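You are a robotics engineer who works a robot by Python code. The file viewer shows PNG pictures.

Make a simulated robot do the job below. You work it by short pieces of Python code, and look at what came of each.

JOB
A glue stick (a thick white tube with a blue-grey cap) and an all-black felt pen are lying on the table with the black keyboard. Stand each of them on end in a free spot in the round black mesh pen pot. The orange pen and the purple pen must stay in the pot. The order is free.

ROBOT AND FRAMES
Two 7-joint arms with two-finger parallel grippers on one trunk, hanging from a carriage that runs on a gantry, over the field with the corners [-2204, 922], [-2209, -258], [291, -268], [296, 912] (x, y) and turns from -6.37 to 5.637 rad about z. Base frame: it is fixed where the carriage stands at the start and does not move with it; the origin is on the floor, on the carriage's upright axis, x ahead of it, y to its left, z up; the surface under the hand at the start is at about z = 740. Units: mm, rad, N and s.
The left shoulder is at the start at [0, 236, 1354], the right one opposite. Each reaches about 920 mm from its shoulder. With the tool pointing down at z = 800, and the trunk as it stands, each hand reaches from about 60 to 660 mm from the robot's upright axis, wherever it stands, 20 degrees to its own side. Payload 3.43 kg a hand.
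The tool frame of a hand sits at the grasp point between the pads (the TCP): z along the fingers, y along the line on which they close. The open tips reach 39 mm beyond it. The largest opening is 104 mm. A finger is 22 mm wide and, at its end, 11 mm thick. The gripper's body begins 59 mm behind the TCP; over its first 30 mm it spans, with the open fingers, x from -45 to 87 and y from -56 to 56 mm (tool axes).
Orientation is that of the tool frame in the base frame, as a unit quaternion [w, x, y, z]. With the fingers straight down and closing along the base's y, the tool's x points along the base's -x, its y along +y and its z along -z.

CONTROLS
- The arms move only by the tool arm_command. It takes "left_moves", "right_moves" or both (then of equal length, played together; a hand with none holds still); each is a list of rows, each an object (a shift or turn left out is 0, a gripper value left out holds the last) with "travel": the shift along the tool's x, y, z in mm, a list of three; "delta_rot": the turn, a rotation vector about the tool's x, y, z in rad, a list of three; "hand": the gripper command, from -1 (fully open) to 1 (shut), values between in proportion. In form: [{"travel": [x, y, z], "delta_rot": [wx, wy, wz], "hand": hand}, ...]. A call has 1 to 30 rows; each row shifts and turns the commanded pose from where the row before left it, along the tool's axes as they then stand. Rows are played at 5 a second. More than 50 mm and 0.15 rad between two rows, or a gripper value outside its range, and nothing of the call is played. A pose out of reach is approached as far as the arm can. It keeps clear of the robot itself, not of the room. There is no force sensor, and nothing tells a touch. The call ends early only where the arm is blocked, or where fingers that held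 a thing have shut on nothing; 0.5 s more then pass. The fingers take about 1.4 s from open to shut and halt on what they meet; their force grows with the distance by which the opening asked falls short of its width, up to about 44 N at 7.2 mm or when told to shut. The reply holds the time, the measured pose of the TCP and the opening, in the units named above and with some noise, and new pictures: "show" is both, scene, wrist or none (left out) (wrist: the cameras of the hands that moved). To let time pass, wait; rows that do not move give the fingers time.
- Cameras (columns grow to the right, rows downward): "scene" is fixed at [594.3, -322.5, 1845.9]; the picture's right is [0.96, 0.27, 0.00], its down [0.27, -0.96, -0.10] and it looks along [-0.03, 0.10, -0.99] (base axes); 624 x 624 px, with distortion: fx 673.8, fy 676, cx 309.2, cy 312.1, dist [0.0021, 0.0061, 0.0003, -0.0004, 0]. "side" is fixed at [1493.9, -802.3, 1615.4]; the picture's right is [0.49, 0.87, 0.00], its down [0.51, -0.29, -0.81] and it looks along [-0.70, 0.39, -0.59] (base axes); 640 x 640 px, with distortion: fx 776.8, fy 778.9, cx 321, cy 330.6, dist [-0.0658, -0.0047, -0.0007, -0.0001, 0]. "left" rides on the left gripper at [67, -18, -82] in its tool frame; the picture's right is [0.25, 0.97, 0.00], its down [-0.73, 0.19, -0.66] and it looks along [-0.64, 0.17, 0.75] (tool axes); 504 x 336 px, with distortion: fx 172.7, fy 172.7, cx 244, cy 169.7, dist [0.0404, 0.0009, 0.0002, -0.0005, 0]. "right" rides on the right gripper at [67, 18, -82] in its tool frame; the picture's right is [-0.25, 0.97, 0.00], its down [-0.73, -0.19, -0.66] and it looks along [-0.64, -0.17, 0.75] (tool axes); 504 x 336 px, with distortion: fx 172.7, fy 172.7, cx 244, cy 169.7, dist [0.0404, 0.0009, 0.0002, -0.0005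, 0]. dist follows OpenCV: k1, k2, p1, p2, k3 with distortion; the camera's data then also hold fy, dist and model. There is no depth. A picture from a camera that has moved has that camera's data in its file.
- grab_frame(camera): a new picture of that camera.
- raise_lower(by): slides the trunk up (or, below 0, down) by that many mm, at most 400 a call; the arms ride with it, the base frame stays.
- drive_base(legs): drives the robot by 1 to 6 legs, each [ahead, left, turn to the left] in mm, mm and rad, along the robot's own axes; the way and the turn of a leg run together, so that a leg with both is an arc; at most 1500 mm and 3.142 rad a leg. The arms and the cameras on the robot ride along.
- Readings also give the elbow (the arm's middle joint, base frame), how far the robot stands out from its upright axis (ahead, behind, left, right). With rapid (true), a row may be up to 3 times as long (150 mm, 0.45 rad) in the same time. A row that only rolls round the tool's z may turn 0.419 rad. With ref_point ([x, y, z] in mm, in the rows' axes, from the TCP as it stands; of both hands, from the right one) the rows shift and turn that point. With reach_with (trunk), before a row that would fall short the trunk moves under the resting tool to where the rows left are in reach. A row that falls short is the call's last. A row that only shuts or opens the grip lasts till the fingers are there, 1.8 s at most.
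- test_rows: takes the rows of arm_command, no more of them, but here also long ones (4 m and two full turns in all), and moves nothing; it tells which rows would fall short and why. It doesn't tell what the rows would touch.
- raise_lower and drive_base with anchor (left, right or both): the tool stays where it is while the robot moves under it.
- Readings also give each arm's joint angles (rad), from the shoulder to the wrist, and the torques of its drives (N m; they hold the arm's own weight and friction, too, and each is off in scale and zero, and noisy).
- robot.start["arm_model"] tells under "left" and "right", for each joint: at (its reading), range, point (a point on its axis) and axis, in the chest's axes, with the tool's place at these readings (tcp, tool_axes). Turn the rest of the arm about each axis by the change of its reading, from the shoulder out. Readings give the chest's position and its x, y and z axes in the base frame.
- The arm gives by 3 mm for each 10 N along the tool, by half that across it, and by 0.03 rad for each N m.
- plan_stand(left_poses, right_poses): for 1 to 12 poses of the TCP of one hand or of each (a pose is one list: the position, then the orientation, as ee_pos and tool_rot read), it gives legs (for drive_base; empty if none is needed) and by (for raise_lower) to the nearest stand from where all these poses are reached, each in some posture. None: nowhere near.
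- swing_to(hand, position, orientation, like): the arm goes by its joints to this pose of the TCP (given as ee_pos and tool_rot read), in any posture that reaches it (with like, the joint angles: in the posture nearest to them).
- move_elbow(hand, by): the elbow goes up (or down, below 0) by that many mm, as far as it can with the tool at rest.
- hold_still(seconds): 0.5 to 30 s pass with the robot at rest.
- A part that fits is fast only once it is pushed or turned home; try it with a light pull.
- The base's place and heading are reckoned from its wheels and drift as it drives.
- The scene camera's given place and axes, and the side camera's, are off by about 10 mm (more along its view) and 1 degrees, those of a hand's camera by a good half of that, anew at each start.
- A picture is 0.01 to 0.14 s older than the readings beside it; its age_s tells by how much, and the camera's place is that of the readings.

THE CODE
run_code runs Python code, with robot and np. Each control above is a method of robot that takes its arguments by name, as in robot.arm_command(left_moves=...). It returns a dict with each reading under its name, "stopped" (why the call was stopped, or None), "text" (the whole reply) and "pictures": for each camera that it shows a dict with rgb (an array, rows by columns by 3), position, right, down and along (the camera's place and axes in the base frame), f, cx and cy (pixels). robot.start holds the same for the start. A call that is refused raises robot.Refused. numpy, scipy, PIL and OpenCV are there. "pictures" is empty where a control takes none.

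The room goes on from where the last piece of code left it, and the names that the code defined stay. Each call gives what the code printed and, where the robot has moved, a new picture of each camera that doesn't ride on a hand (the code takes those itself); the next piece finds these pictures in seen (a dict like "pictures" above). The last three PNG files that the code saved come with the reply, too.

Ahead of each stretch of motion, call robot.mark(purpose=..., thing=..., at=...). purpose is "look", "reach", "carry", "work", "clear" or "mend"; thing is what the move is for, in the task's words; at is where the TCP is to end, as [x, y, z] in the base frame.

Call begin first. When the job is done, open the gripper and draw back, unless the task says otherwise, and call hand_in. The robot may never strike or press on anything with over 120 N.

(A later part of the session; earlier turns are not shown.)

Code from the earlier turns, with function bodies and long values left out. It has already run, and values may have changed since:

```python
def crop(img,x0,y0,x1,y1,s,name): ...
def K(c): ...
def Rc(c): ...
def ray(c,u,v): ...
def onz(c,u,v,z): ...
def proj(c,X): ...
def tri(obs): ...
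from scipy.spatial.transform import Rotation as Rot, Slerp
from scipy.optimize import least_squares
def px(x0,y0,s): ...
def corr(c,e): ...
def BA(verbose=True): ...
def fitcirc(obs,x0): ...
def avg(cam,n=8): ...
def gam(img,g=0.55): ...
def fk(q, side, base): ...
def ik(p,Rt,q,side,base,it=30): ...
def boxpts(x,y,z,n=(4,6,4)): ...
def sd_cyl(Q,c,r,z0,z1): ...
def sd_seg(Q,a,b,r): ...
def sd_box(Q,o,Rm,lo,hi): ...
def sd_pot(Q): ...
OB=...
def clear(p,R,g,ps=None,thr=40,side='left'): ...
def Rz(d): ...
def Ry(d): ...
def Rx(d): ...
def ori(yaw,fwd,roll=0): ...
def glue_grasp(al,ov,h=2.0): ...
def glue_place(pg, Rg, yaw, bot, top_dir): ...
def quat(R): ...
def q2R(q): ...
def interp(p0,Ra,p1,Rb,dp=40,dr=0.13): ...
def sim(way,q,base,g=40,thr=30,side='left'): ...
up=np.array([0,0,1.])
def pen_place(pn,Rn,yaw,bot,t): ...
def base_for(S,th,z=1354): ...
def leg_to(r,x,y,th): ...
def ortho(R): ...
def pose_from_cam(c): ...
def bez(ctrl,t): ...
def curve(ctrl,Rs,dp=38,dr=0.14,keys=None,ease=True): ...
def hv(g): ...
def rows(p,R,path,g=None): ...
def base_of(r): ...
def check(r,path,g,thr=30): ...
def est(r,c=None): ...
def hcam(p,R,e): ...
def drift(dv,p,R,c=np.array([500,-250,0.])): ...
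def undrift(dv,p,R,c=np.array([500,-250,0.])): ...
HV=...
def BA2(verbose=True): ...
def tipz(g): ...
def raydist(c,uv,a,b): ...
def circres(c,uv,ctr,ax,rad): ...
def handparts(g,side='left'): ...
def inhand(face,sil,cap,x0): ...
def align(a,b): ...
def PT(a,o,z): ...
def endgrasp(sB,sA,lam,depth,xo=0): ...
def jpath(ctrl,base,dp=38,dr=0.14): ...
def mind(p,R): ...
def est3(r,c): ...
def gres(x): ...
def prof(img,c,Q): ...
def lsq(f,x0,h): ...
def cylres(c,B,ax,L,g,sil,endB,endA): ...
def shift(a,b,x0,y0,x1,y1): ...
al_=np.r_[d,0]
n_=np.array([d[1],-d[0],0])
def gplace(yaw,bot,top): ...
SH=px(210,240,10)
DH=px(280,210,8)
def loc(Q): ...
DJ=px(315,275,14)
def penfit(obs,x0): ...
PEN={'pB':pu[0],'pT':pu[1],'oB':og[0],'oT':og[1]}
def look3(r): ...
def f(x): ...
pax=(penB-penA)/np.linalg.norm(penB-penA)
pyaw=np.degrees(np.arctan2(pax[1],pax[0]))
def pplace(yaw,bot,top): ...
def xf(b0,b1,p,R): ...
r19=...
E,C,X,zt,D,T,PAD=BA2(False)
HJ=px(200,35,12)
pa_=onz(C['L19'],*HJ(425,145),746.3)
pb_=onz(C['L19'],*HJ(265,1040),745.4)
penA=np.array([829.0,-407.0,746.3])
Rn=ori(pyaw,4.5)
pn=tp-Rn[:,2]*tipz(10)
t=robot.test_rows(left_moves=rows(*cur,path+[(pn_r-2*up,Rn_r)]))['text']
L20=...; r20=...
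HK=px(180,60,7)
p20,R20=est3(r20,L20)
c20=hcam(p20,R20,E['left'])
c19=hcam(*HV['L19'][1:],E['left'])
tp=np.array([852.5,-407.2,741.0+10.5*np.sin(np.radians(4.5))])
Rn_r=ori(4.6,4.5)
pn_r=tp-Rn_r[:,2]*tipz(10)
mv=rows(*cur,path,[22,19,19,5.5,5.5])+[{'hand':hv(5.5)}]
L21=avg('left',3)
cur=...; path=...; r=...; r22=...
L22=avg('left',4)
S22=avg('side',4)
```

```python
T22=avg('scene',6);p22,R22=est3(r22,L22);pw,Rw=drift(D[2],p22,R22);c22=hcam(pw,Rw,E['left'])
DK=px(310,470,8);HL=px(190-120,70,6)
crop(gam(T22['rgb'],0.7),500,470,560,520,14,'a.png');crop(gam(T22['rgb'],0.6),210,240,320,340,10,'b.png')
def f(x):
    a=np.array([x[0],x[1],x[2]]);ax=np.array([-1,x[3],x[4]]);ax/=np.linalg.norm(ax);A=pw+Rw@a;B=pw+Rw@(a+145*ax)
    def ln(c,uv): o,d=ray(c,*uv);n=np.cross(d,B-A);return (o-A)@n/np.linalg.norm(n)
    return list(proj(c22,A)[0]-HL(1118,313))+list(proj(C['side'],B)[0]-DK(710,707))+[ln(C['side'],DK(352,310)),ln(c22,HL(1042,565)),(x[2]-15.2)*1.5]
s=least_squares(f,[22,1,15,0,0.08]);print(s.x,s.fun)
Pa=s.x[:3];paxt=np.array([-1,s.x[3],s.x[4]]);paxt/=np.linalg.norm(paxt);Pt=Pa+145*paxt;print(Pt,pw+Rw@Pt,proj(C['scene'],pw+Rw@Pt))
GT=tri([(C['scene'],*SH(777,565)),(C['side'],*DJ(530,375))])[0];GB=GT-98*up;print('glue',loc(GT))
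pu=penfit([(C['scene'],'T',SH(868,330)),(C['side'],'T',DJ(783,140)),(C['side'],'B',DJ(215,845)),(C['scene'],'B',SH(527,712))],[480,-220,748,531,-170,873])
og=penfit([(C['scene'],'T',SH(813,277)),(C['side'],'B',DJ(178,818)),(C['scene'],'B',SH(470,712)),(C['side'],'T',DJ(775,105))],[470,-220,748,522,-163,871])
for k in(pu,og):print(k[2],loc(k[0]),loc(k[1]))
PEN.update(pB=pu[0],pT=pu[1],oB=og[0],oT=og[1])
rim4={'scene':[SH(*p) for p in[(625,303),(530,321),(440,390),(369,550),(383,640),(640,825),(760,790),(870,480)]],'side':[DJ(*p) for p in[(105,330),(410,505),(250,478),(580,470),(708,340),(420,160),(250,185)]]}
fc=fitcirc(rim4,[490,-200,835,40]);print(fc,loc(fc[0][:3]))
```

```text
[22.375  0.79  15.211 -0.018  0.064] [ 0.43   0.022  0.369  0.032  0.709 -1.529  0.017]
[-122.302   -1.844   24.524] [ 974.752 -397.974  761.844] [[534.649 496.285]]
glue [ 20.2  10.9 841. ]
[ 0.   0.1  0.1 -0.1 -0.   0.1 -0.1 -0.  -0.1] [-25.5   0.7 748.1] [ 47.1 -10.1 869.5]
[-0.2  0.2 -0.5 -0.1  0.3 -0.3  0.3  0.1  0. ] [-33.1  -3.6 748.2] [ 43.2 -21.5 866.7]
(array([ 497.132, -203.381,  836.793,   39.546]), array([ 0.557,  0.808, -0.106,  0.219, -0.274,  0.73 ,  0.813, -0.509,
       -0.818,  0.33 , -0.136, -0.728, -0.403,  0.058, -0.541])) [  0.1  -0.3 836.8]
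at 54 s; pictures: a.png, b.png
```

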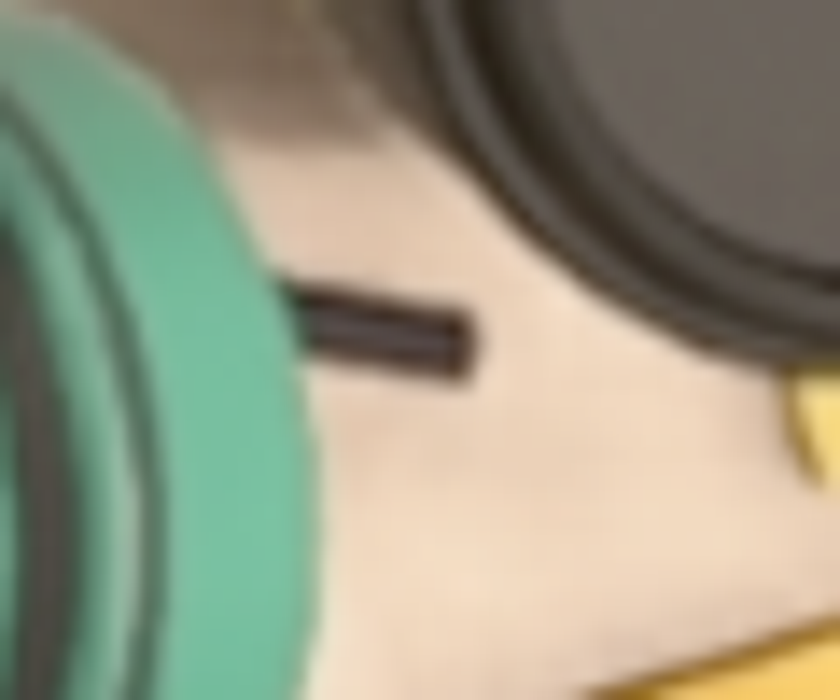

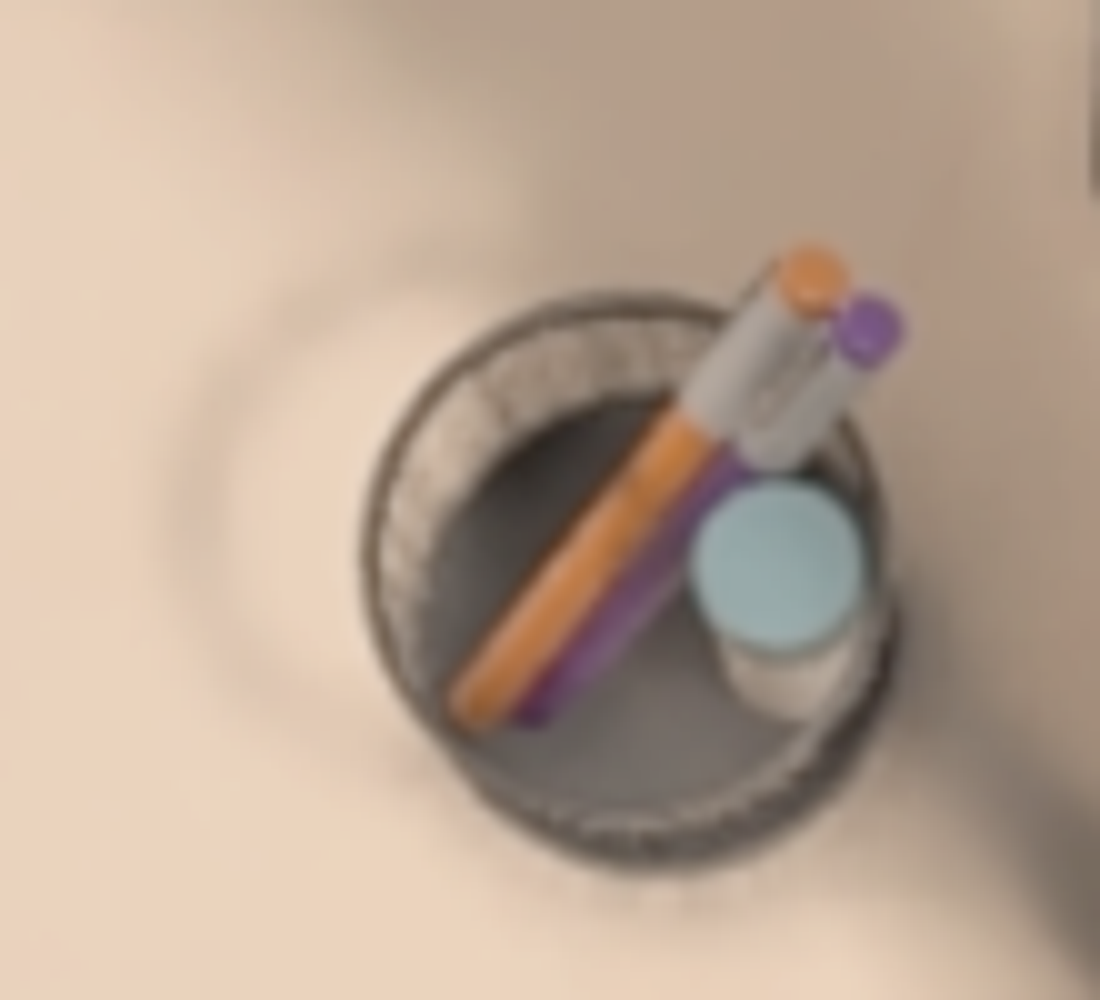

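```python
tl=tri([(C['scene'],533.3,494.3),(C['side'],*DK(710,707))]);print(tl,Rw.T@(tl[0]-pw))
Pt=(Rw.T@(tl[0]-pw));Pa=np.array([22.4,0.9,16.0]);paxt=(Pt-Pa);PL=np.linalg.norm(paxt);paxt/=PL;print(PL,paxt)
def pplace(yaw,bot,top):
    R=Rz(yaw+180)@Ry(90)@ori(0,3);R=align(R@paxt,-up)@R;R=align(up,top-bot)@R
    return bot-R@Pt,R
def penclear(p,R,thr=30):
    S=np.linspace(p+R@Pt,p+R@Pa,40)
    return {o:round(float(OB[o](S).min()-4.5),1) for o in OB if OB[o](S).min()-4.5<thr}
for yaw in(-160,-170,-180):
    pq,Rq=pplace(yaw,PT(-3,16,745),PT(-22,19,840));print(yaw,pq,Rq[:,2],clear(pq,Rq,22,thr=30),penclear(pq,Rq))
pq,Rq=pplace(-168,PT(-3,16,745),PT(-22,19,840));axq=-Rq@paxt
pe_=PT(-13,15,858);pa,Ra=pplace(-168,pe_,pe_+axq);pa_r,Ra_r=undrift(D[2],pa,Ra);pq_r,Rq_r=undrift(D[2],pq,Rq)
cur=((p22+cur[0])/2,ortho(R22+cur[1]))
pl=cur[0]+[-5,0,105];Rl=Rz(-1.5)@cur[1]
path1=curve([cur[0],pl],[cur[1],Rl,Rl],dp=27,ease=False)
path2=curve([pl,pl+[-5,0,90],pl+[-20,130,140],pa_r+[90,10,45],pa_r],[Rl,Rl,Ra_r],keys=[0,0.2,1],dp=36,dr=0.13)
path=path1+path2
check(r22,path,13,35);print([penclear(p,R) for p,R in path])
print(robot.test_rows(left_moves=rows(*cur,path+[(pq_r,Rq_r)]))['text'])
```

```text
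(array([ 972.794, -396.289,  758.657]), [0.6, 0.6]) [-120.241   -0.008   27.558]
143.11156888126618 [-0.997 -0.006  0.081]
-160 [ 507.056 -231.253  867.599] [-0.916 -0.315 -0.249] {'fing-pot': 10.5, 'fing-purple': 23.0, 'fing-glue': 16.1, 'box-pot': 29.4, 'box-orange': 26.2, 'box-purple': 16.5} {'table': -0.7, 'pot': 4.4, 'orange': 16.2, 'purple': 9.2, 'glue': 6.7}
-170 [ 507.753 -234.248  867.22 ] [-0.962 -0.149 -0.229] {'fing-pot': 10.3, 'fing-purple': 29.1, 'fing-glue': 16.0, 'box-purple': 27.6} {'table': -0.7, 'pot': 4.4, 'orange': 16.2, 'purple': 9.2, 'glue': 6.7}
-180 [ 507.919 -237.308  866.763] [-0.979  0.023 -0.205] {'fing-pot': 10.1, 'fing-glue': 15.7} {'table': -0.7, 'pot': 4.4, 'orange': 16.2, 'purple': 9.2, 'glue': 6.7}
[ 850. -407.  803.] 0.1 [ 0.05  0.4   0.54  0.41  0.39 -1.56  1.46] {'box-bottle': 10.2, 'cam-laptop': 33.4, 'fore-laptop': 34.0}
[ 849. -407.  829.] 0.0 [ 0.05  0.34  0.64  0.45  0.43 -1.65  1.48] {'box-bottle': 11.5}
[ 847. -407.  855.] 0.0 [ 0.04  0.29  0.72  0.48  0.47 -1.73  1.51] {'box-bottle': 16.6}
[ 846. -407.  881.] 0.0 [ 0.04  0.25  0.8   0.5   0.5  -1.81  1.54] {'box-bottle': 25.0}
[ 845. -405.  900.] 0.0 [ 0.04  0.21  0.85  0.52  0.53 -1.87  1.57] {'box-bottle': 28.6}
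[ 839. -391.  932.] 0.0 [ 0.05  0.11  0.98  0.58  0.59 -1.99  1.62] {}
[ 828. -374.  953.] 0.0 [ 0.08  0.03  1.09  0.6   0.72 -2.12  1.68] {}
[ 815. -356.  969.] 0.0 [ 0.12 -0.02  1.2   0.56  0.91 -2.26  1.76] {}
[ 796. -337.  982.] 0.0 [ 0.15 -0.1   1.32  0.51  1.1  -2.4   1.87] {}
[ 772. -318.  993.] 0.0 [ 0.19 -0.19  1.47  0.44  1.29 -2.52  1.97] {}
[ 744. -299. 1000.] 0.0 [ 0.21 -0.32  1.62  0.36  1.47 -2.61  2.07] {}
[ 713. -284. 1005.] 0.0 [ 0.23 -0.44  1.65  0.47  1.75 -2.81  2.3 ] {}
[ 681. -270. 1008.] 13.8 [ 0.23 -0.57  1.66  0.57  1.9  -2.86  2.4 ] {}
[ 648. -259. 1008.] 23.7 [ 0.22 -0.71  1.66  0.68  2.01 -2.86  2.47] {}
[ 614. -251. 1006.] 25.0 [ 0.21 -0.84  1.66  0.77  2.11 -2.86  2.52] {}
[ 580. -244. 1002.] 19.4 [ 0.19 -0.95  1.66  0.83  2.21 -2.86  2.57] {}
[ 546. -241.  996.] 8.0 [ 0.17 -1.02  1.66  0.83  2.32 -2.86  2.6 ] {}
[ 513. -240.  986.] 0.0 [ 0.14 -1.05  1.62  0.83  2.37 -2.8   2.57] {}
[ 500. -241.  980.] 0.0 [ 0.12 -1.04  1.57  0.84  2.38 -2.75  2.53] {}
[{'cup': 10.7}, {'cup': 12.2}, {'cup': 12.2}, {'cup': 12.1}, {'cup': 15.8}, {}, {}, {}, {}, {}, {}, {}, {}, {}, {}, {}, {}, {'pot': 21.1, 'glue': 17.2}, {'pot': 20.0, 'glue': 21.4}]
left hand would fall short: row 13, 14, 15, 16, 17, 18, 19 (row 13: joint 3, 6 at its end (1 is at the shoulder); short by 22.0 mm and 0.07 rad; another posture of the arm reaches the last pose; with reach_with the robot looks for a place from which the rows are in reach)
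at 54 s; pictures: scene, side
```

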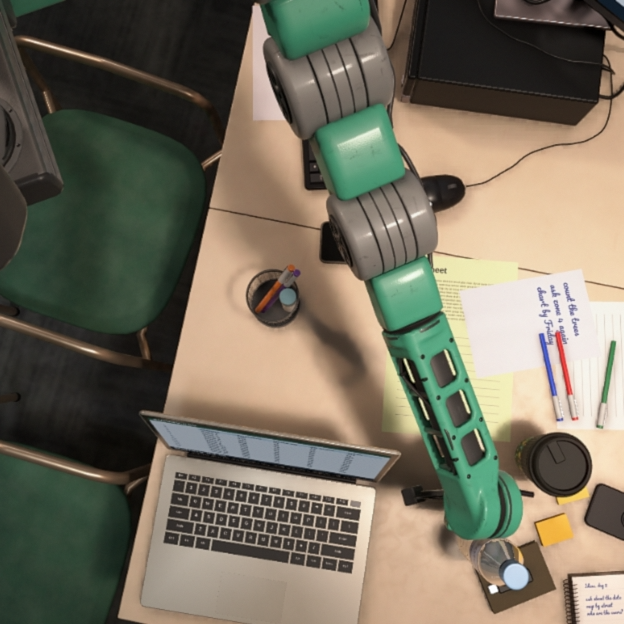

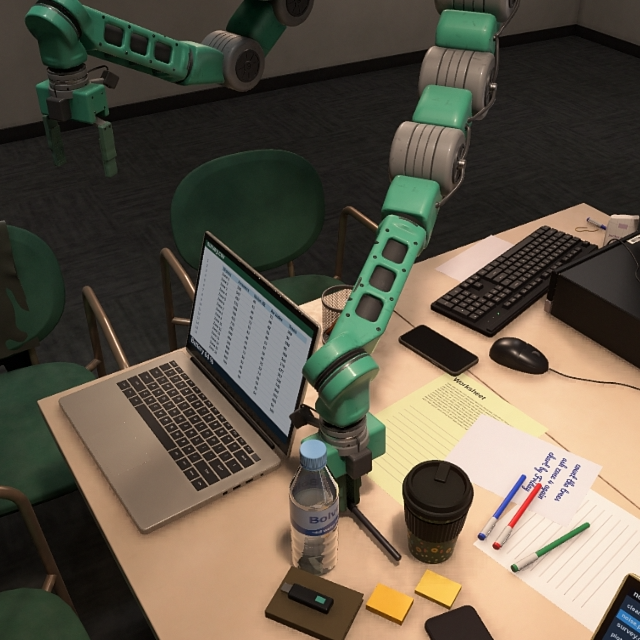

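```python
pq,Rq=pplace(-160,PT(-3,16,745),PT(-22,19,840));axq=-Rq@paxt
pe_=PT(-13,15,856);pa,Ra=pplace(-158,pe_,pe_+axq);pa_r,Ra_r=undrift(D[2],pa,Ra);pq_r,Rq_r=undrift(D[2],pq,Rq)
path2=curve([pl,pl+[-5,0,90],pl+[-20,140,55],pa_r+[110,10,15],pa_r],[Rl,Rl,Ra_r],keys=[0,0.22,1],dp=36,dr=0.13)
path=path1+path2
check(r22,path,13,35);print([penclear(p,R,40) for p,R in path]);print([(p+R@Pt).round().tolist() for p,R in path[-5:]])
print(robot.test_rows(left_moves=rows(*cur,path+[(pq_r,Rq_r)]))['text'])
```

```text
[ 850. -407.  803.] 0.1 [ 0.05  0.4   0.54  0.41  0.39 -1.56  1.46] {'box-bottle': 10.2, 'cam-laptop': 33.4, 'fore-laptop': 34.0}
[ 849. -407.  829.] 0.0 [ 0.05  0.34  0.64  0.45  0.43 -1.65  1.48] {'box-bottle': 11.5}
[ 847. -407.  855.] 0.0 [ 0.04  0.29  0.72  0.48  0.47 -1.73  1.51] {'box-bottle': 16.6}
[ 846. -407.  881.] 0.0 [ 0.04  0.25  0.8   0.5   0.5  -1.81  1.54] {'box-bottle': 25.0}
[ 845. -405.  900.] 0.0 [ 0.04  0.21  0.86  0.52  0.53 -1.87  1.57] {'box-bottle': 28.9}
[ 837. -386.  926.] 0.0 [ 0.05  0.08  0.99  0.6   0.59 -1.98  1.61] {}
[ 825. -365.  938.] 0.0 [ 0.09 -0.02  1.09  0.62  0.71 -2.09  1.66] {}
[ 811. -347.  945.] 0.0 [ 0.13 -0.08  1.17  0.61  0.88 -2.19  1.72] {}
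[ 793. -328.  951.] 0.0 [ 0.17 -0.17  1.27  0.59  1.04 -2.29  1.8 ] {}
[ 771. -309.  956.] 0.0 [ 0.21 -0.27  1.38  0.57  1.21 -2.38  1.88] {}
[ 744. -292.  961.] 0.0 [ 0.24 -0.4   1.5   0.54  1.36 -2.46  1.96] {}
[ 713. -276.  965.] 0.0 [ 0.26 -0.54  1.62  0.53  1.51 -2.51  2.03] {}
[ 682. -263.  970.] 0.0 [ 0.28 -0.67  1.65  0.6   1.67 -2.59  2.14] {}
[ 649. -253.  973.] 0.0 [ 0.28 -0.79  1.65  0.71  1.84 -2.67  2.26] {}
[ 616. -245.  977.] 0.0 [ 0.28 -0.91  1.66  0.8   1.96 -2.69  2.33] {}
[ 582. -240.  980.] 0.0 [ 0.26 -1.03  1.66  0.87  2.04 -2.66  2.35] {}
[ 548. -237.  981.] 0.0 [ 0.24 -1.13  1.65  0.92  2.09 -2.59  2.34] {}
[ 514. -237.  980.] 0.0 [ 0.2  -1.15  1.5   1.06  2.17 -2.53  2.36] {}
[ 499. -238.  979.] 0.1 [ 0.18 -1.15  1.45  1.09  2.19 -2.48  2.34] {}
[{'table': 38.9, 'cup': 10.7}, {'cup': 12.2}, {'cup': 12.2}, {'cup': 12.1}, {'cup': 15.2}, {'cup': 35.9}, {'cup': 38.3}, {'cup': 31.1}, {'cup': 31.5}, {}, {}, {}, {}, {}, {}, {}, {'pot': 33.8}, {'pot': 15.0, 'purple': 39.1, 'glue': 12.7}, {'pot': 18.6, 'glue': 20.6}]
[[663.0, -227.0, 864.0], [617.0, -223.0, 862.0], [569.0, -221.0, 860.0], [521.0, -223.0, 858.0], [498.0, -225.0, 856.0]]
every row is in reach
at 54 s; pictures: scene, side
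```

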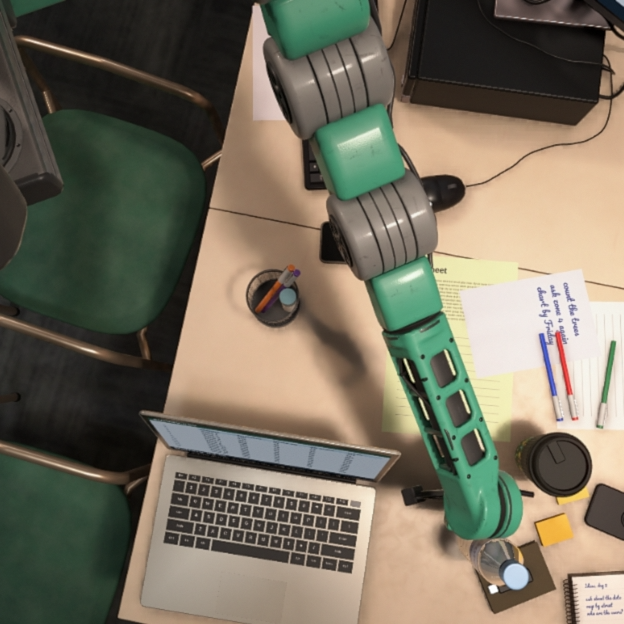

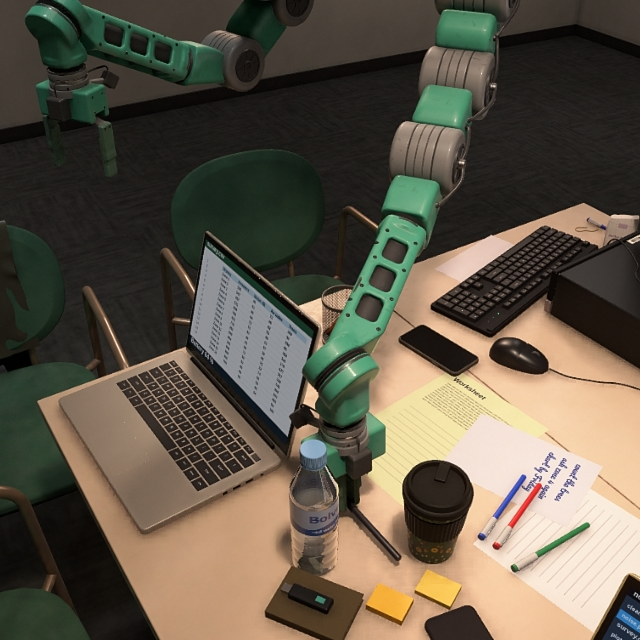

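```python
path2=curve([pl,pl+[-5,0,90],pl+[-20,140,50],pa_r+[100,0,25],pa_r],[Rl,Rl,Ra_r],keys=[0,0.22,1],dp=31,dr=0.12)
path=path1+path2
t=robot.test_rows(left_moves=rows(*cur,path+[(pq_r,Rq_r)]))['text'];print(t,[penclear(p,R,25) for p,R in path[-4:]])
assert t.startswith('every')
robot.mark(purpose='carry',thing='black felt pen',at=pq_r.round(1).tolist())
r=robot.arm_command(left_moves=rows(*cur,path),show='wrist');print(r['text']);r23=r;cur=path[-1]
L23=avg('left',5);crop(gam(L23['rgb'],0.7),150,70,330,250,7,'a.png')
S23=avg('side',6);crop(gam(S23['rgb'],0.7),280,210,400,360,8,'b.png')
T23=avg('scene',6);crop(gam(T23['rgb'],0.6),210,240,320,340,10,'c.png')
print(cur,est3(r,L23))
```

```text
every row is in reach [{}, {}, {'pot': 16.4, 'glue': 14.4}, {'pot': 18.6, 'glue': 20.6}]
time_s: 58.6
left_ee_pos: [498.2, -236.4, 979.1]
left_tool_rot: [-0.608, -0.185, 0.768, -0.079]
left_finger_gap: 13.1
left_joint angles: [0.18, -1.035, 1.239, 1.244, 2.258, -2.532, 2.45]
left_joint torques: [0.31, 5.08, 13.99, 10.2, 1.35, 0.81, 0.16]
left_elbow: [429.3, 96.3, 1113.4]
right_ee_pos: [195.7, -556.1, 1090.3]
right_tool_rot: [0.0, 0.462, 0.887, 0.0]
right_finger_gap: 103.9
right_joint angles: [0.309, -0.979, 1.679, 1.365, 1.827, 2.88, 1.518]
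right_joint torques: [0.5, 6.58, 19.51, 9.53, 0.11, -0.21, 0.08]
right_elbow: [94.9, -221.6, 1159.3]
left joints allow a turn about the tool's z of: [5.76, -0.524]
trunk travel left (down, up): [-362.0, 278.0]
robot x, y, heading: [283.6, -87.6, -0.96]
stands out: [382.0, 216.0, 352.0, 408.0]
chest position: [287.9, -88.0, 1348.4]
chest axes: [[0.5734, -0.8192, 0.0001], [0.8192, 0.5734, 0.0], [0.0, 0.0001, 1.0]]
(array([ 498.938, -238.205,  978.665]), array([[-0.197, -0.382, -0.903],
       [-0.188,  0.918, -0.348],
       [ 0.962,  0.101, -0.253]])) (array([ 499.038, -236.915,  979.108]), array([[-0.191, -0.381, -0.904],
       [-0.189,  0.919, -0.347],
       [ 0.963,  0.104, -0.248]]))
at 59 s; pictures: scene, side, a.png, b.png, c.png
```

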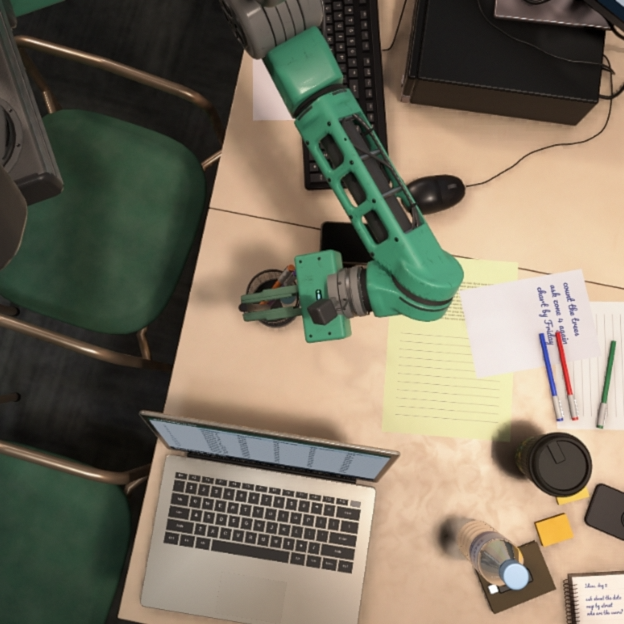

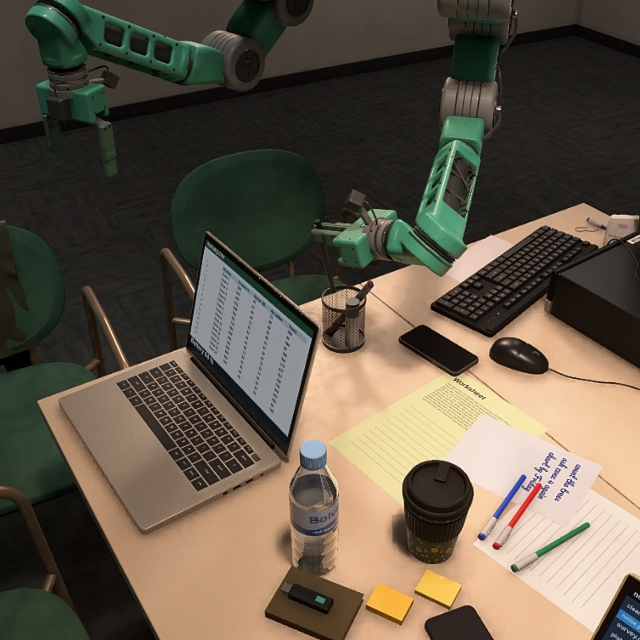

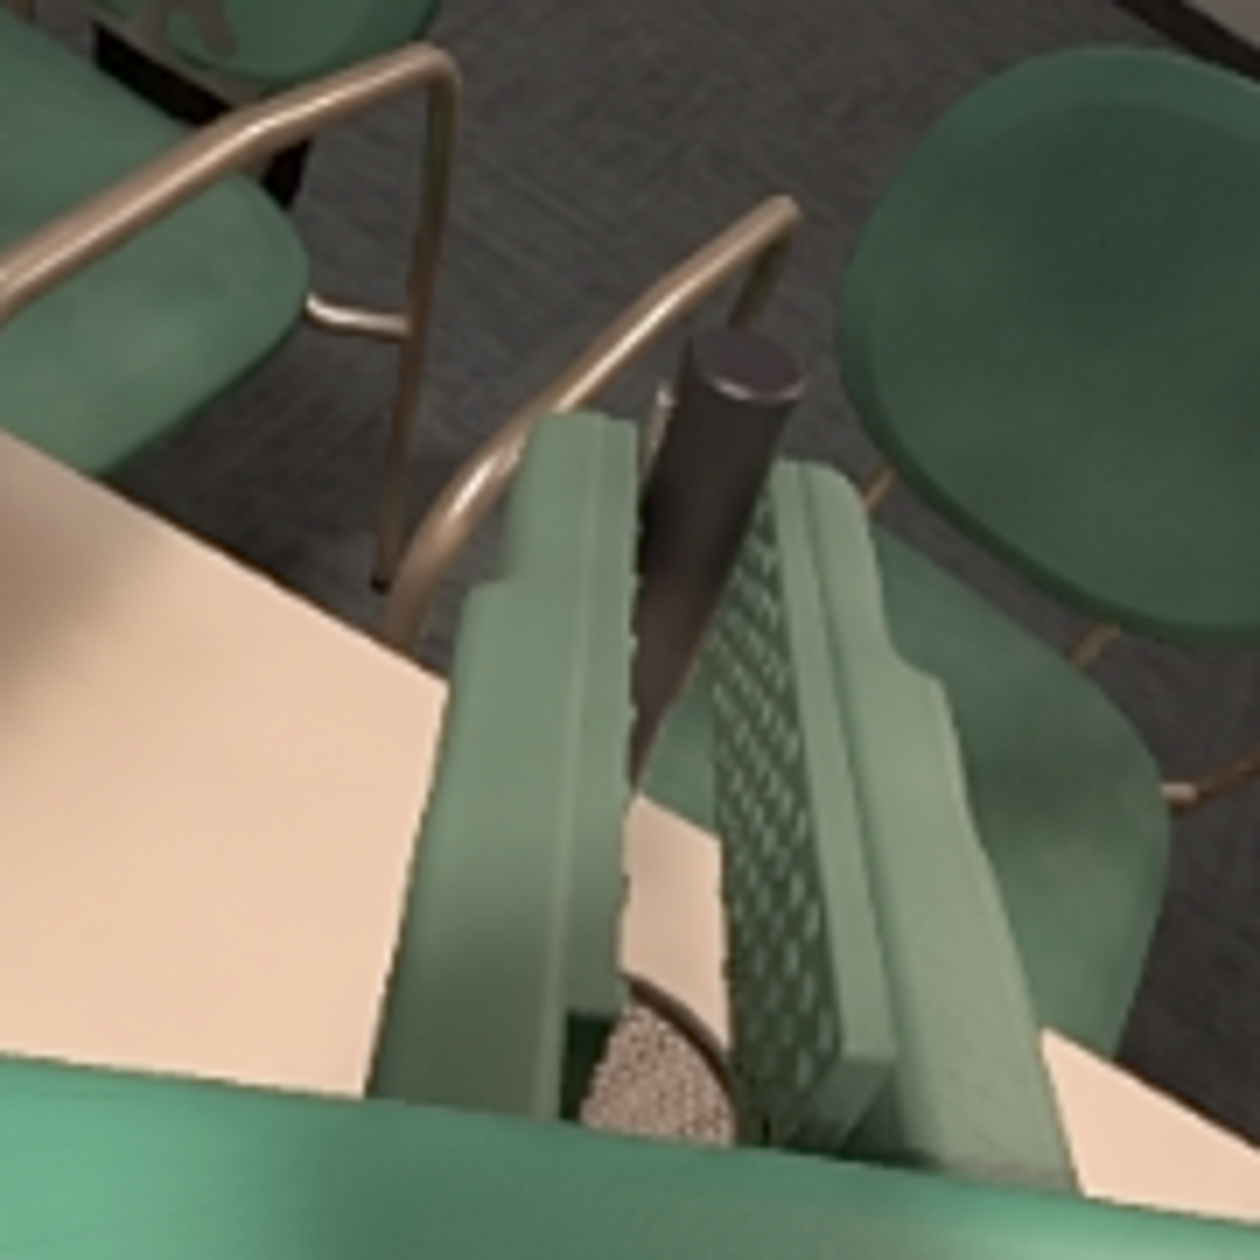

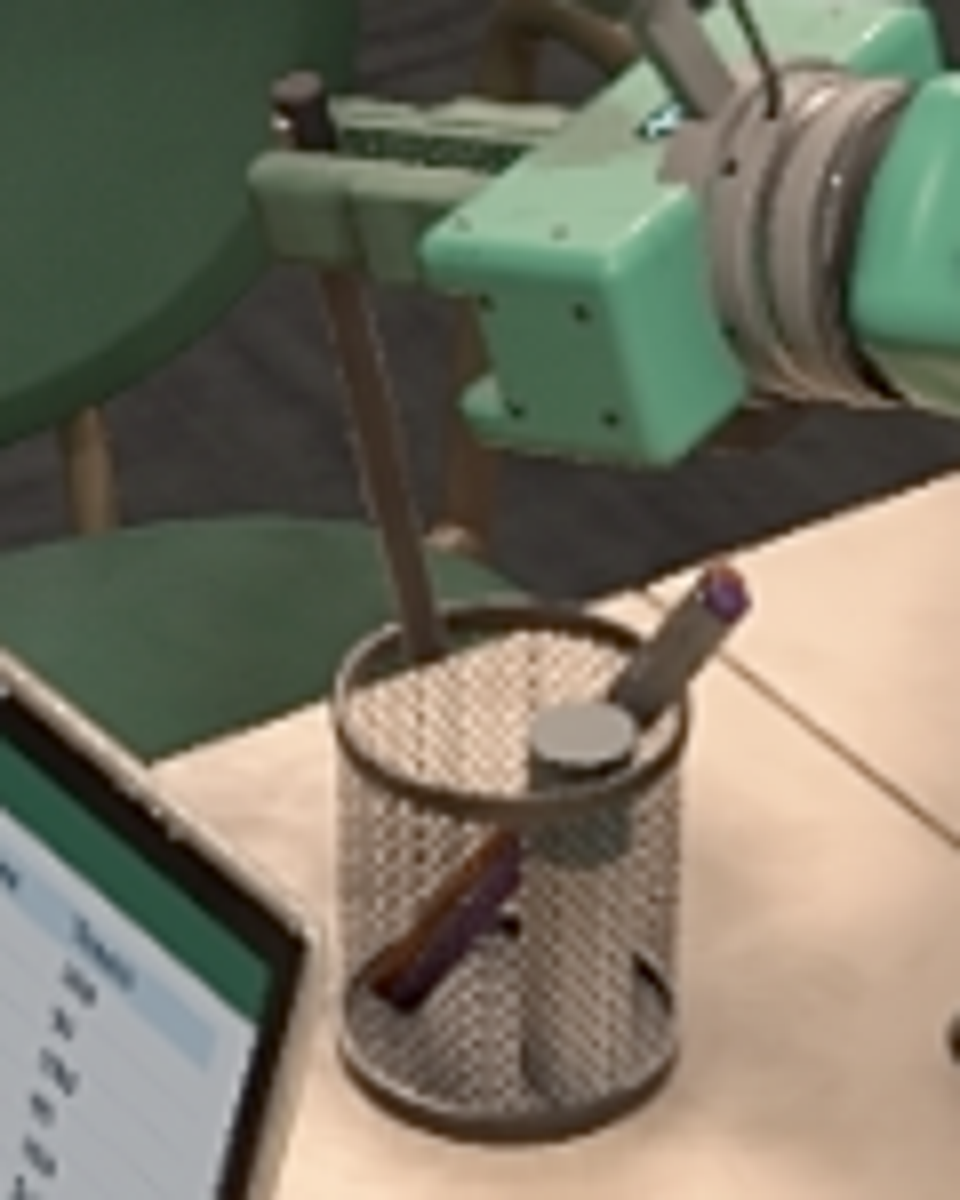

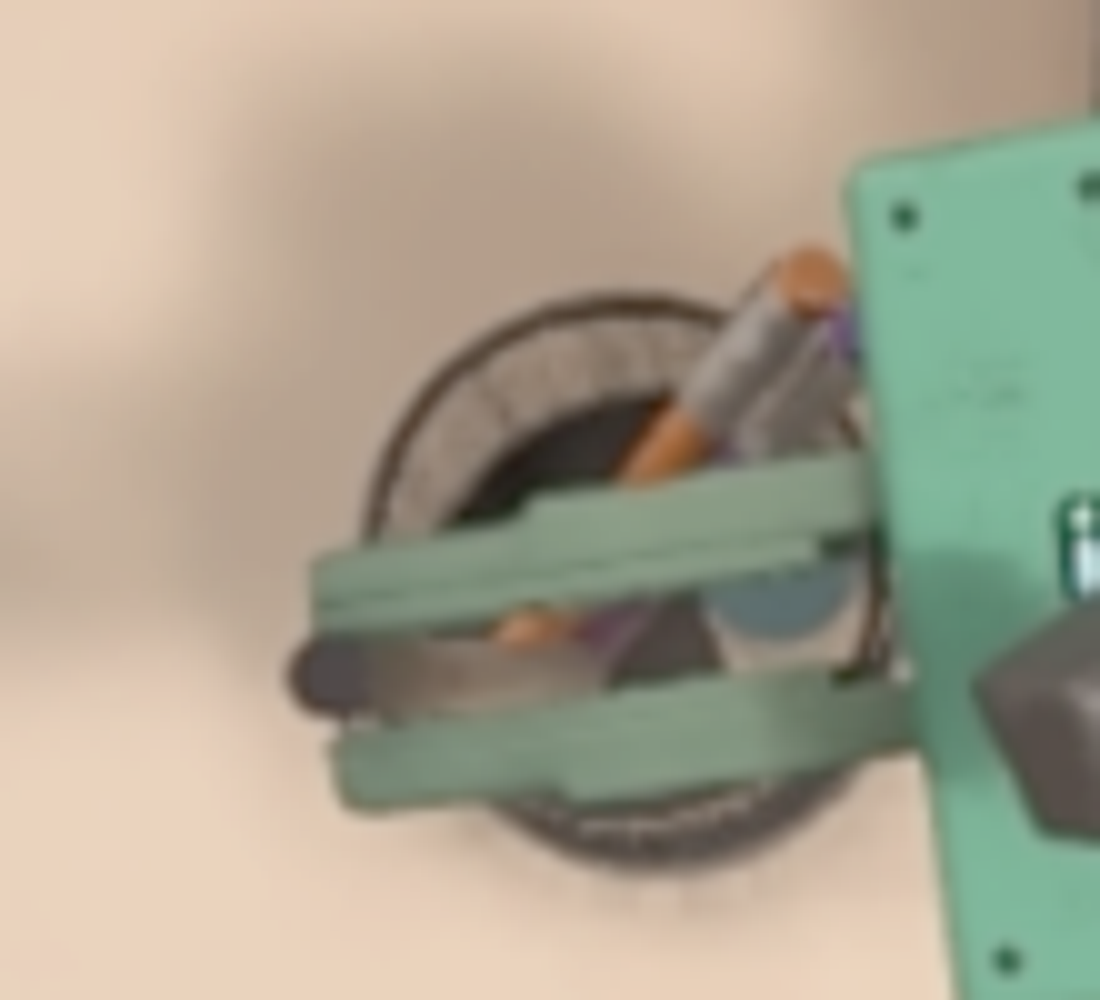

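```python
p23,R23=est3(r23,L23);pw,Rw=drift(D[2],p23,R23)
tl=tri([(C['scene'],*SH(585,672)),(C['side'],*DH(426,645))]);tt=tri([(C['scene'],*SH(327,677)),(C['side'],*DH(298,86))])
print(tl[1],loc(tl[0]),loc(pw+Rw@Pt));print(tt[1],loc(tt[0]),loc(pw+Rw@Pa),np.linalg.norm(tl[0]-tt[0]))
print(hcam(np.zeros(3),np.eye(3),E['left']) is None, proj(hcam(np.zeros(3),np.eye(3),E['left']),Pa),px(150,70,7)(748,366))
```

```text
[0.9, 0.9] [-14.1  15.3 860.5] [-12.5  13.5 856.5]
[0.0, 0.0] [-42.3  19.8 997.6] [-40.1  18.6 996.8] 140.01809789582927
False [[256.375 121.135]] (256.3571428571429, 121.78571428571428)
at 59 s; pictures: none, as the robot has not moved
```

```python
off=-2*al_+1.3*n_
pq,Rq=pplace(-161,PT(-4,16,746.3)-off,PT(-22.8,18.6,840)-off);pq_r,Rq_r=undrift(D[2],pq,Rq)
cur=(p23*0.75+cur[0]*0.25,ortho(2*R23+cur[1]))
sl=Slerp([0,1],Rot.from_matrix([cur[1],Rq_r]))
path=[(cur[0]+(pq_r-cur[0])*t,sl(t).as_matrix()) for t in(0.1,0.28,0.47,0.65,0.8,0.9,0.96,1)]
for p,R in path:
    a,b=drift(D[2],p,R);print(penclear(a+off,b,15),clear(a+off,b,22,thr=20))
r=robot.arm_command(left_moves=rows(*cur,path),show='wrist');print(r['text']);r24=r;cur=path[-1]
L24=avg('left',5);crop(gam(L24['rgb'],0.7),150,70,330,250,7,'a.png')
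S24=avg('side',6);crop(gam(S24['rgb'],0.6),290,260,400,370,9,'b.png')
T24=avg('scene',6);crop(gam(T24['rgb'],0.6),210,240,320,340,10,'c.png')
print(cur[0],est3(r,L24)[0])
```

```text
{'pot': 13.9} {}
{'pot': 11.9} {}
{'pot': 9.9, 'glue': 13.1} {}
{'pot': 7.9, 'purple': 9.1, 'glue': 11.3} {}
{'pot': 6.4, 'purple': 8.6, 'glue': 9.7} {}
{'table': 11.6, 'pot': 5.3, 'purple': 8.8, 'glue': 8.7} {'box-purple': 17.4}
{'table': 5.0, 'pot': 4.5, 'purple': 8.9, 'glue': 8.1} {'fing-pot': 16.2, 'box-purple': 17.0}
{'table': 0.6, 'pot': 4.2, 'purple': 8.9, 'glue': 7.7} {'fing-pot': 11.9, 'fing-glue': 17.4, 'box-purple': 17.0}
time_s: 60.7
left_ee_pos: [506.1, -232.7, 869.4]
left_tool_rot: [-0.607, -0.166, 0.774, -0.064]
left_finger_gap: 13.1
left_joint angles: [0.194, -0.75, 1.016, 0.967, 2.114, -2.484, 2.169]
left_joint torques: [-0.08, 5.77, 12.35, 8.78, 0.61, 0.53, 0.21]
left_elbow: [457.2, 71.3, 1083.4]
right_ee_pos: [195.6, -556.1, 1090.4]
right_tool_rot: [0.0, 0.462, 0.887, 0.0]
right_finger_gap: 103.9
right_joint angles: [0.309, -0.979, 1.679, 1.363, 1.827, 2.88, 1.518]
right_joint torques: [0.26, 6.71, 19.25, 10.0, 0.07, -0.19, 0.08]
right_elbow: [94.9, -221.6, 1159.3]
left joints allow a turn about the tool's z of: [5.411, -1.047]
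trunk travel left (down, up): [-362.0, 278.0]
robot x, y, heading: [283.6, -87.5, -0.96]
stands out: [382.0, 214.0, 359.0, 408.0]
chest position: [287.8, -87.9, 1348.5]
chest axes: [[0.5734, -0.8193, 0.0], [0.8193, 0.5734, 0.0], [0.0, 0.0, 1.0]]
[ 506.879 -231.249  868.902] [ 506.365 -232.689  869.279]
at 61 s; pictures: scene, side, a.png, b.png, c.png
```

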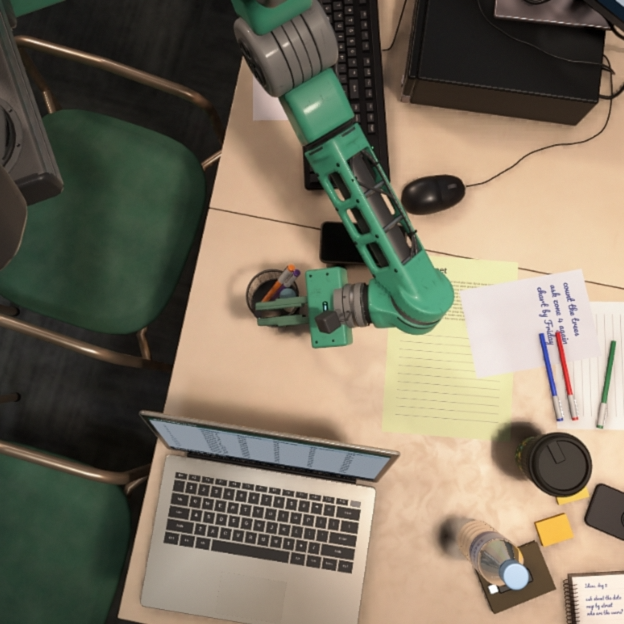

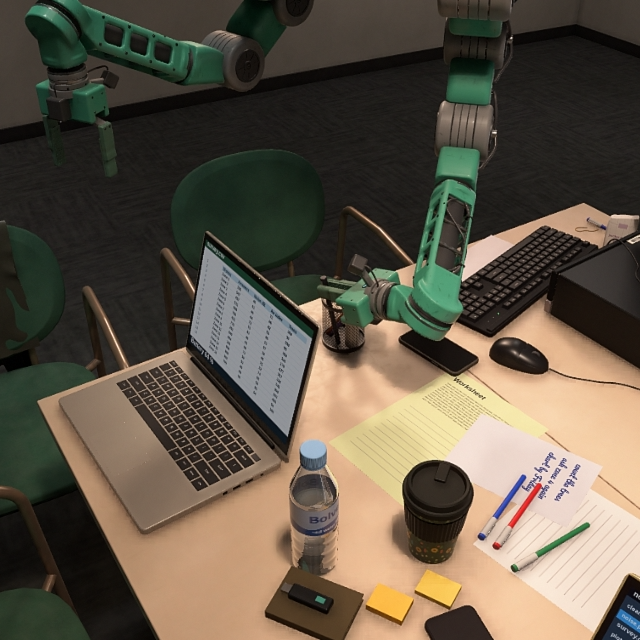

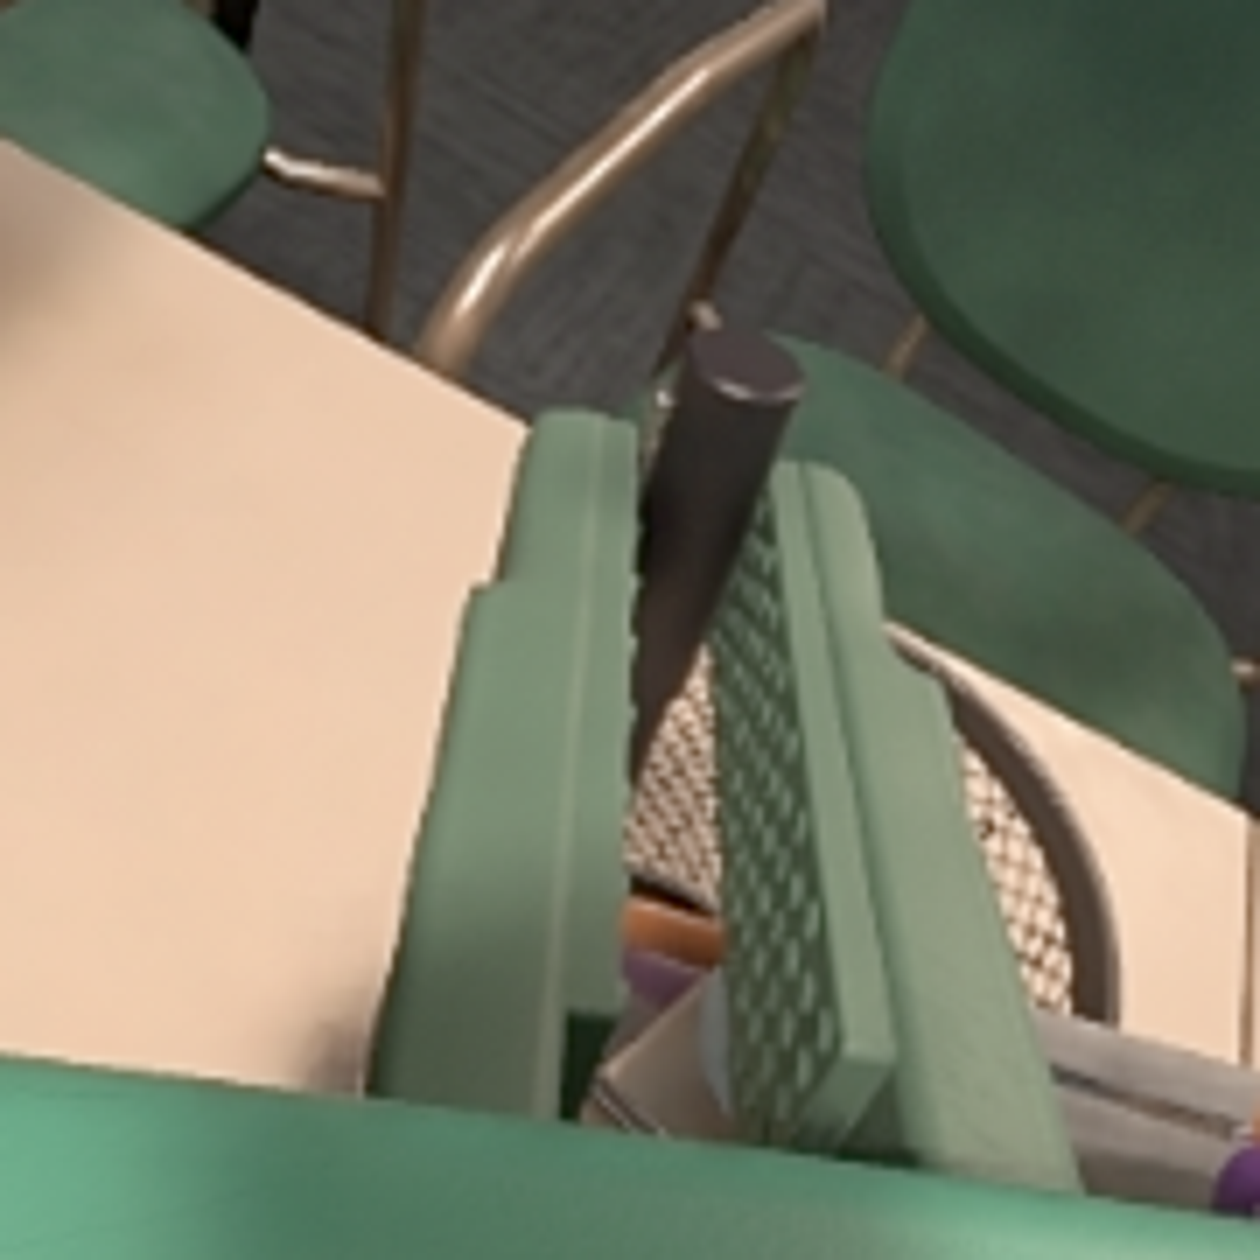

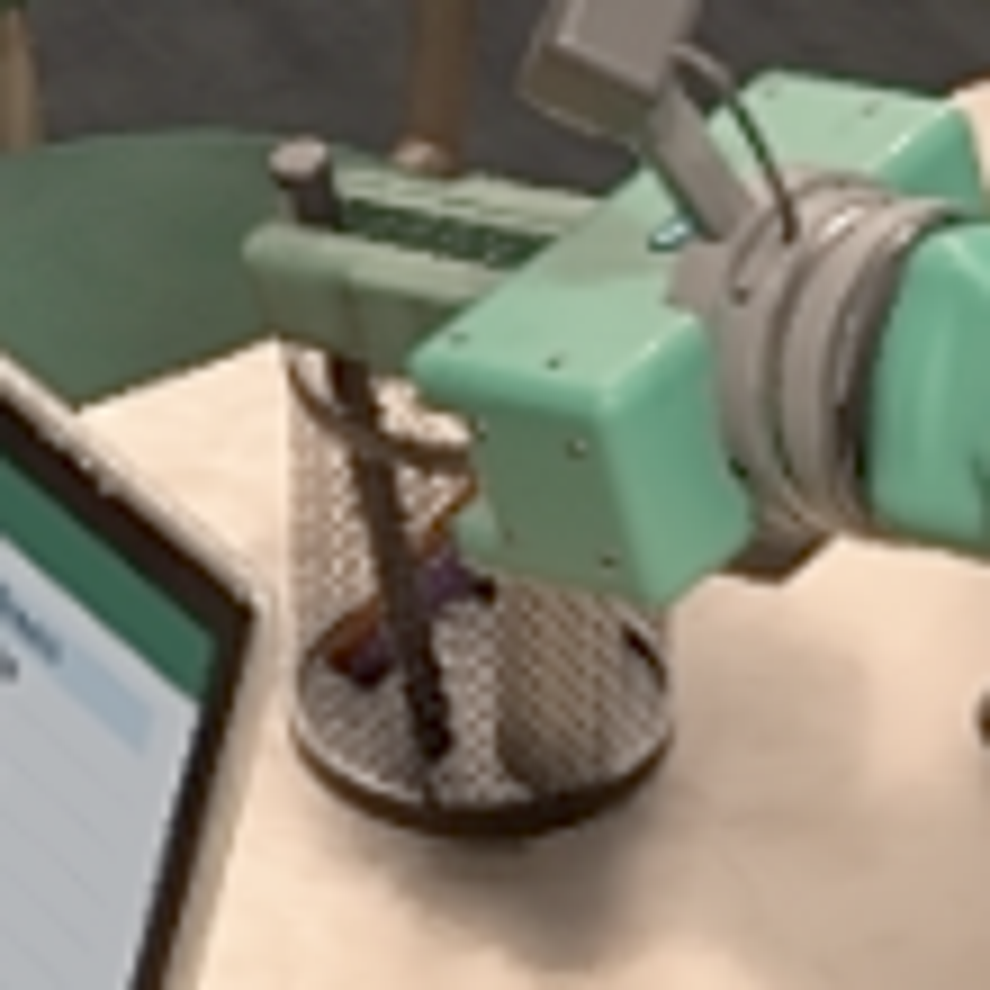

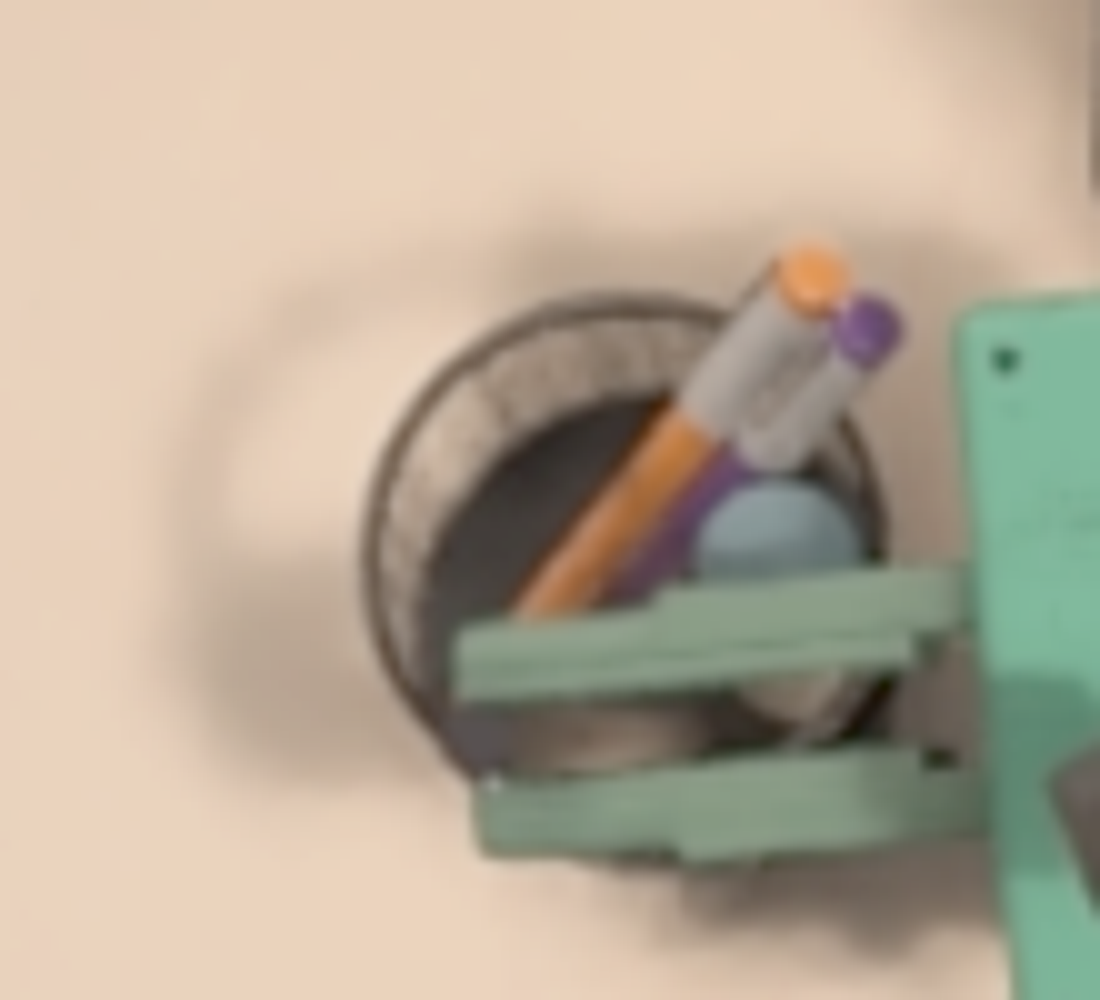

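```python
p24,R24=est3(r24,L24);cur=((p24+cur[0])/2,cur[1])
pend=cur[0]+[115,5,85]
path=curve([cur[0],cur[0]-45*cur[1][:,2],pend],[cur[1],Ry(-12)@cur[1]],dp=28)
check(r24,path,28,25)
mv=[{'hand':hv(28)}]+rows(*cur,path,[28,28]+[104]*(len(path)-2))
t=robot.test_rows(left_moves=mv)['text'];print(t,[clear(p,R,104,thr=25) for p,R in path])
```

```text
[ 519. -229.  873.] 0.0 [ 0.22 -0.76  1.04  0.97  2.12 -2.53  2.2 ] {'fing-pot': 15.2, 'fing-purple': 22.9, 'fing-glue': 18.1}
[ 540. -225.  885.] 0.0 [ 0.27 -0.77  1.09  0.97  2.14 -2.61  2.26] {'fing-glue': 24.8}
[ 559. -224.  898.] 0.0 [ 0.3  -0.78  1.15  0.96  2.18 -2.69  2.32] {}
[ 578. -224.  913.] 0.0 [ 0.33 -0.78  1.23  0.93  2.23 -2.77  2.39] {}
[ 596. -225.  929.] 0.0 [ 0.36 -0.79  1.31  0.88  2.28 -2.85  2.47] {}
[ 613. -226.  946.] 0.0 [ 0.37 -0.82  1.49  0.73  2.25 -2.86  2.43] {}
[ 622. -227.  954.] 0.0 [ 0.38 -0.82  1.57  0.66  2.24 -2.86  2.43] {}
every row is in reach [{'fing-pot': 18.2, 'fing-orange': 2.7, 'fing-purple': 2.1}, {'fing-orange': 6.9, 'fing-purple': 5.7}, {'fing-orange': 15.4, 'fing-purple': 12.0}, {'fing-purple': 20.1}, {}, {}, {}]
at 61 s; pictures: scene, side
```

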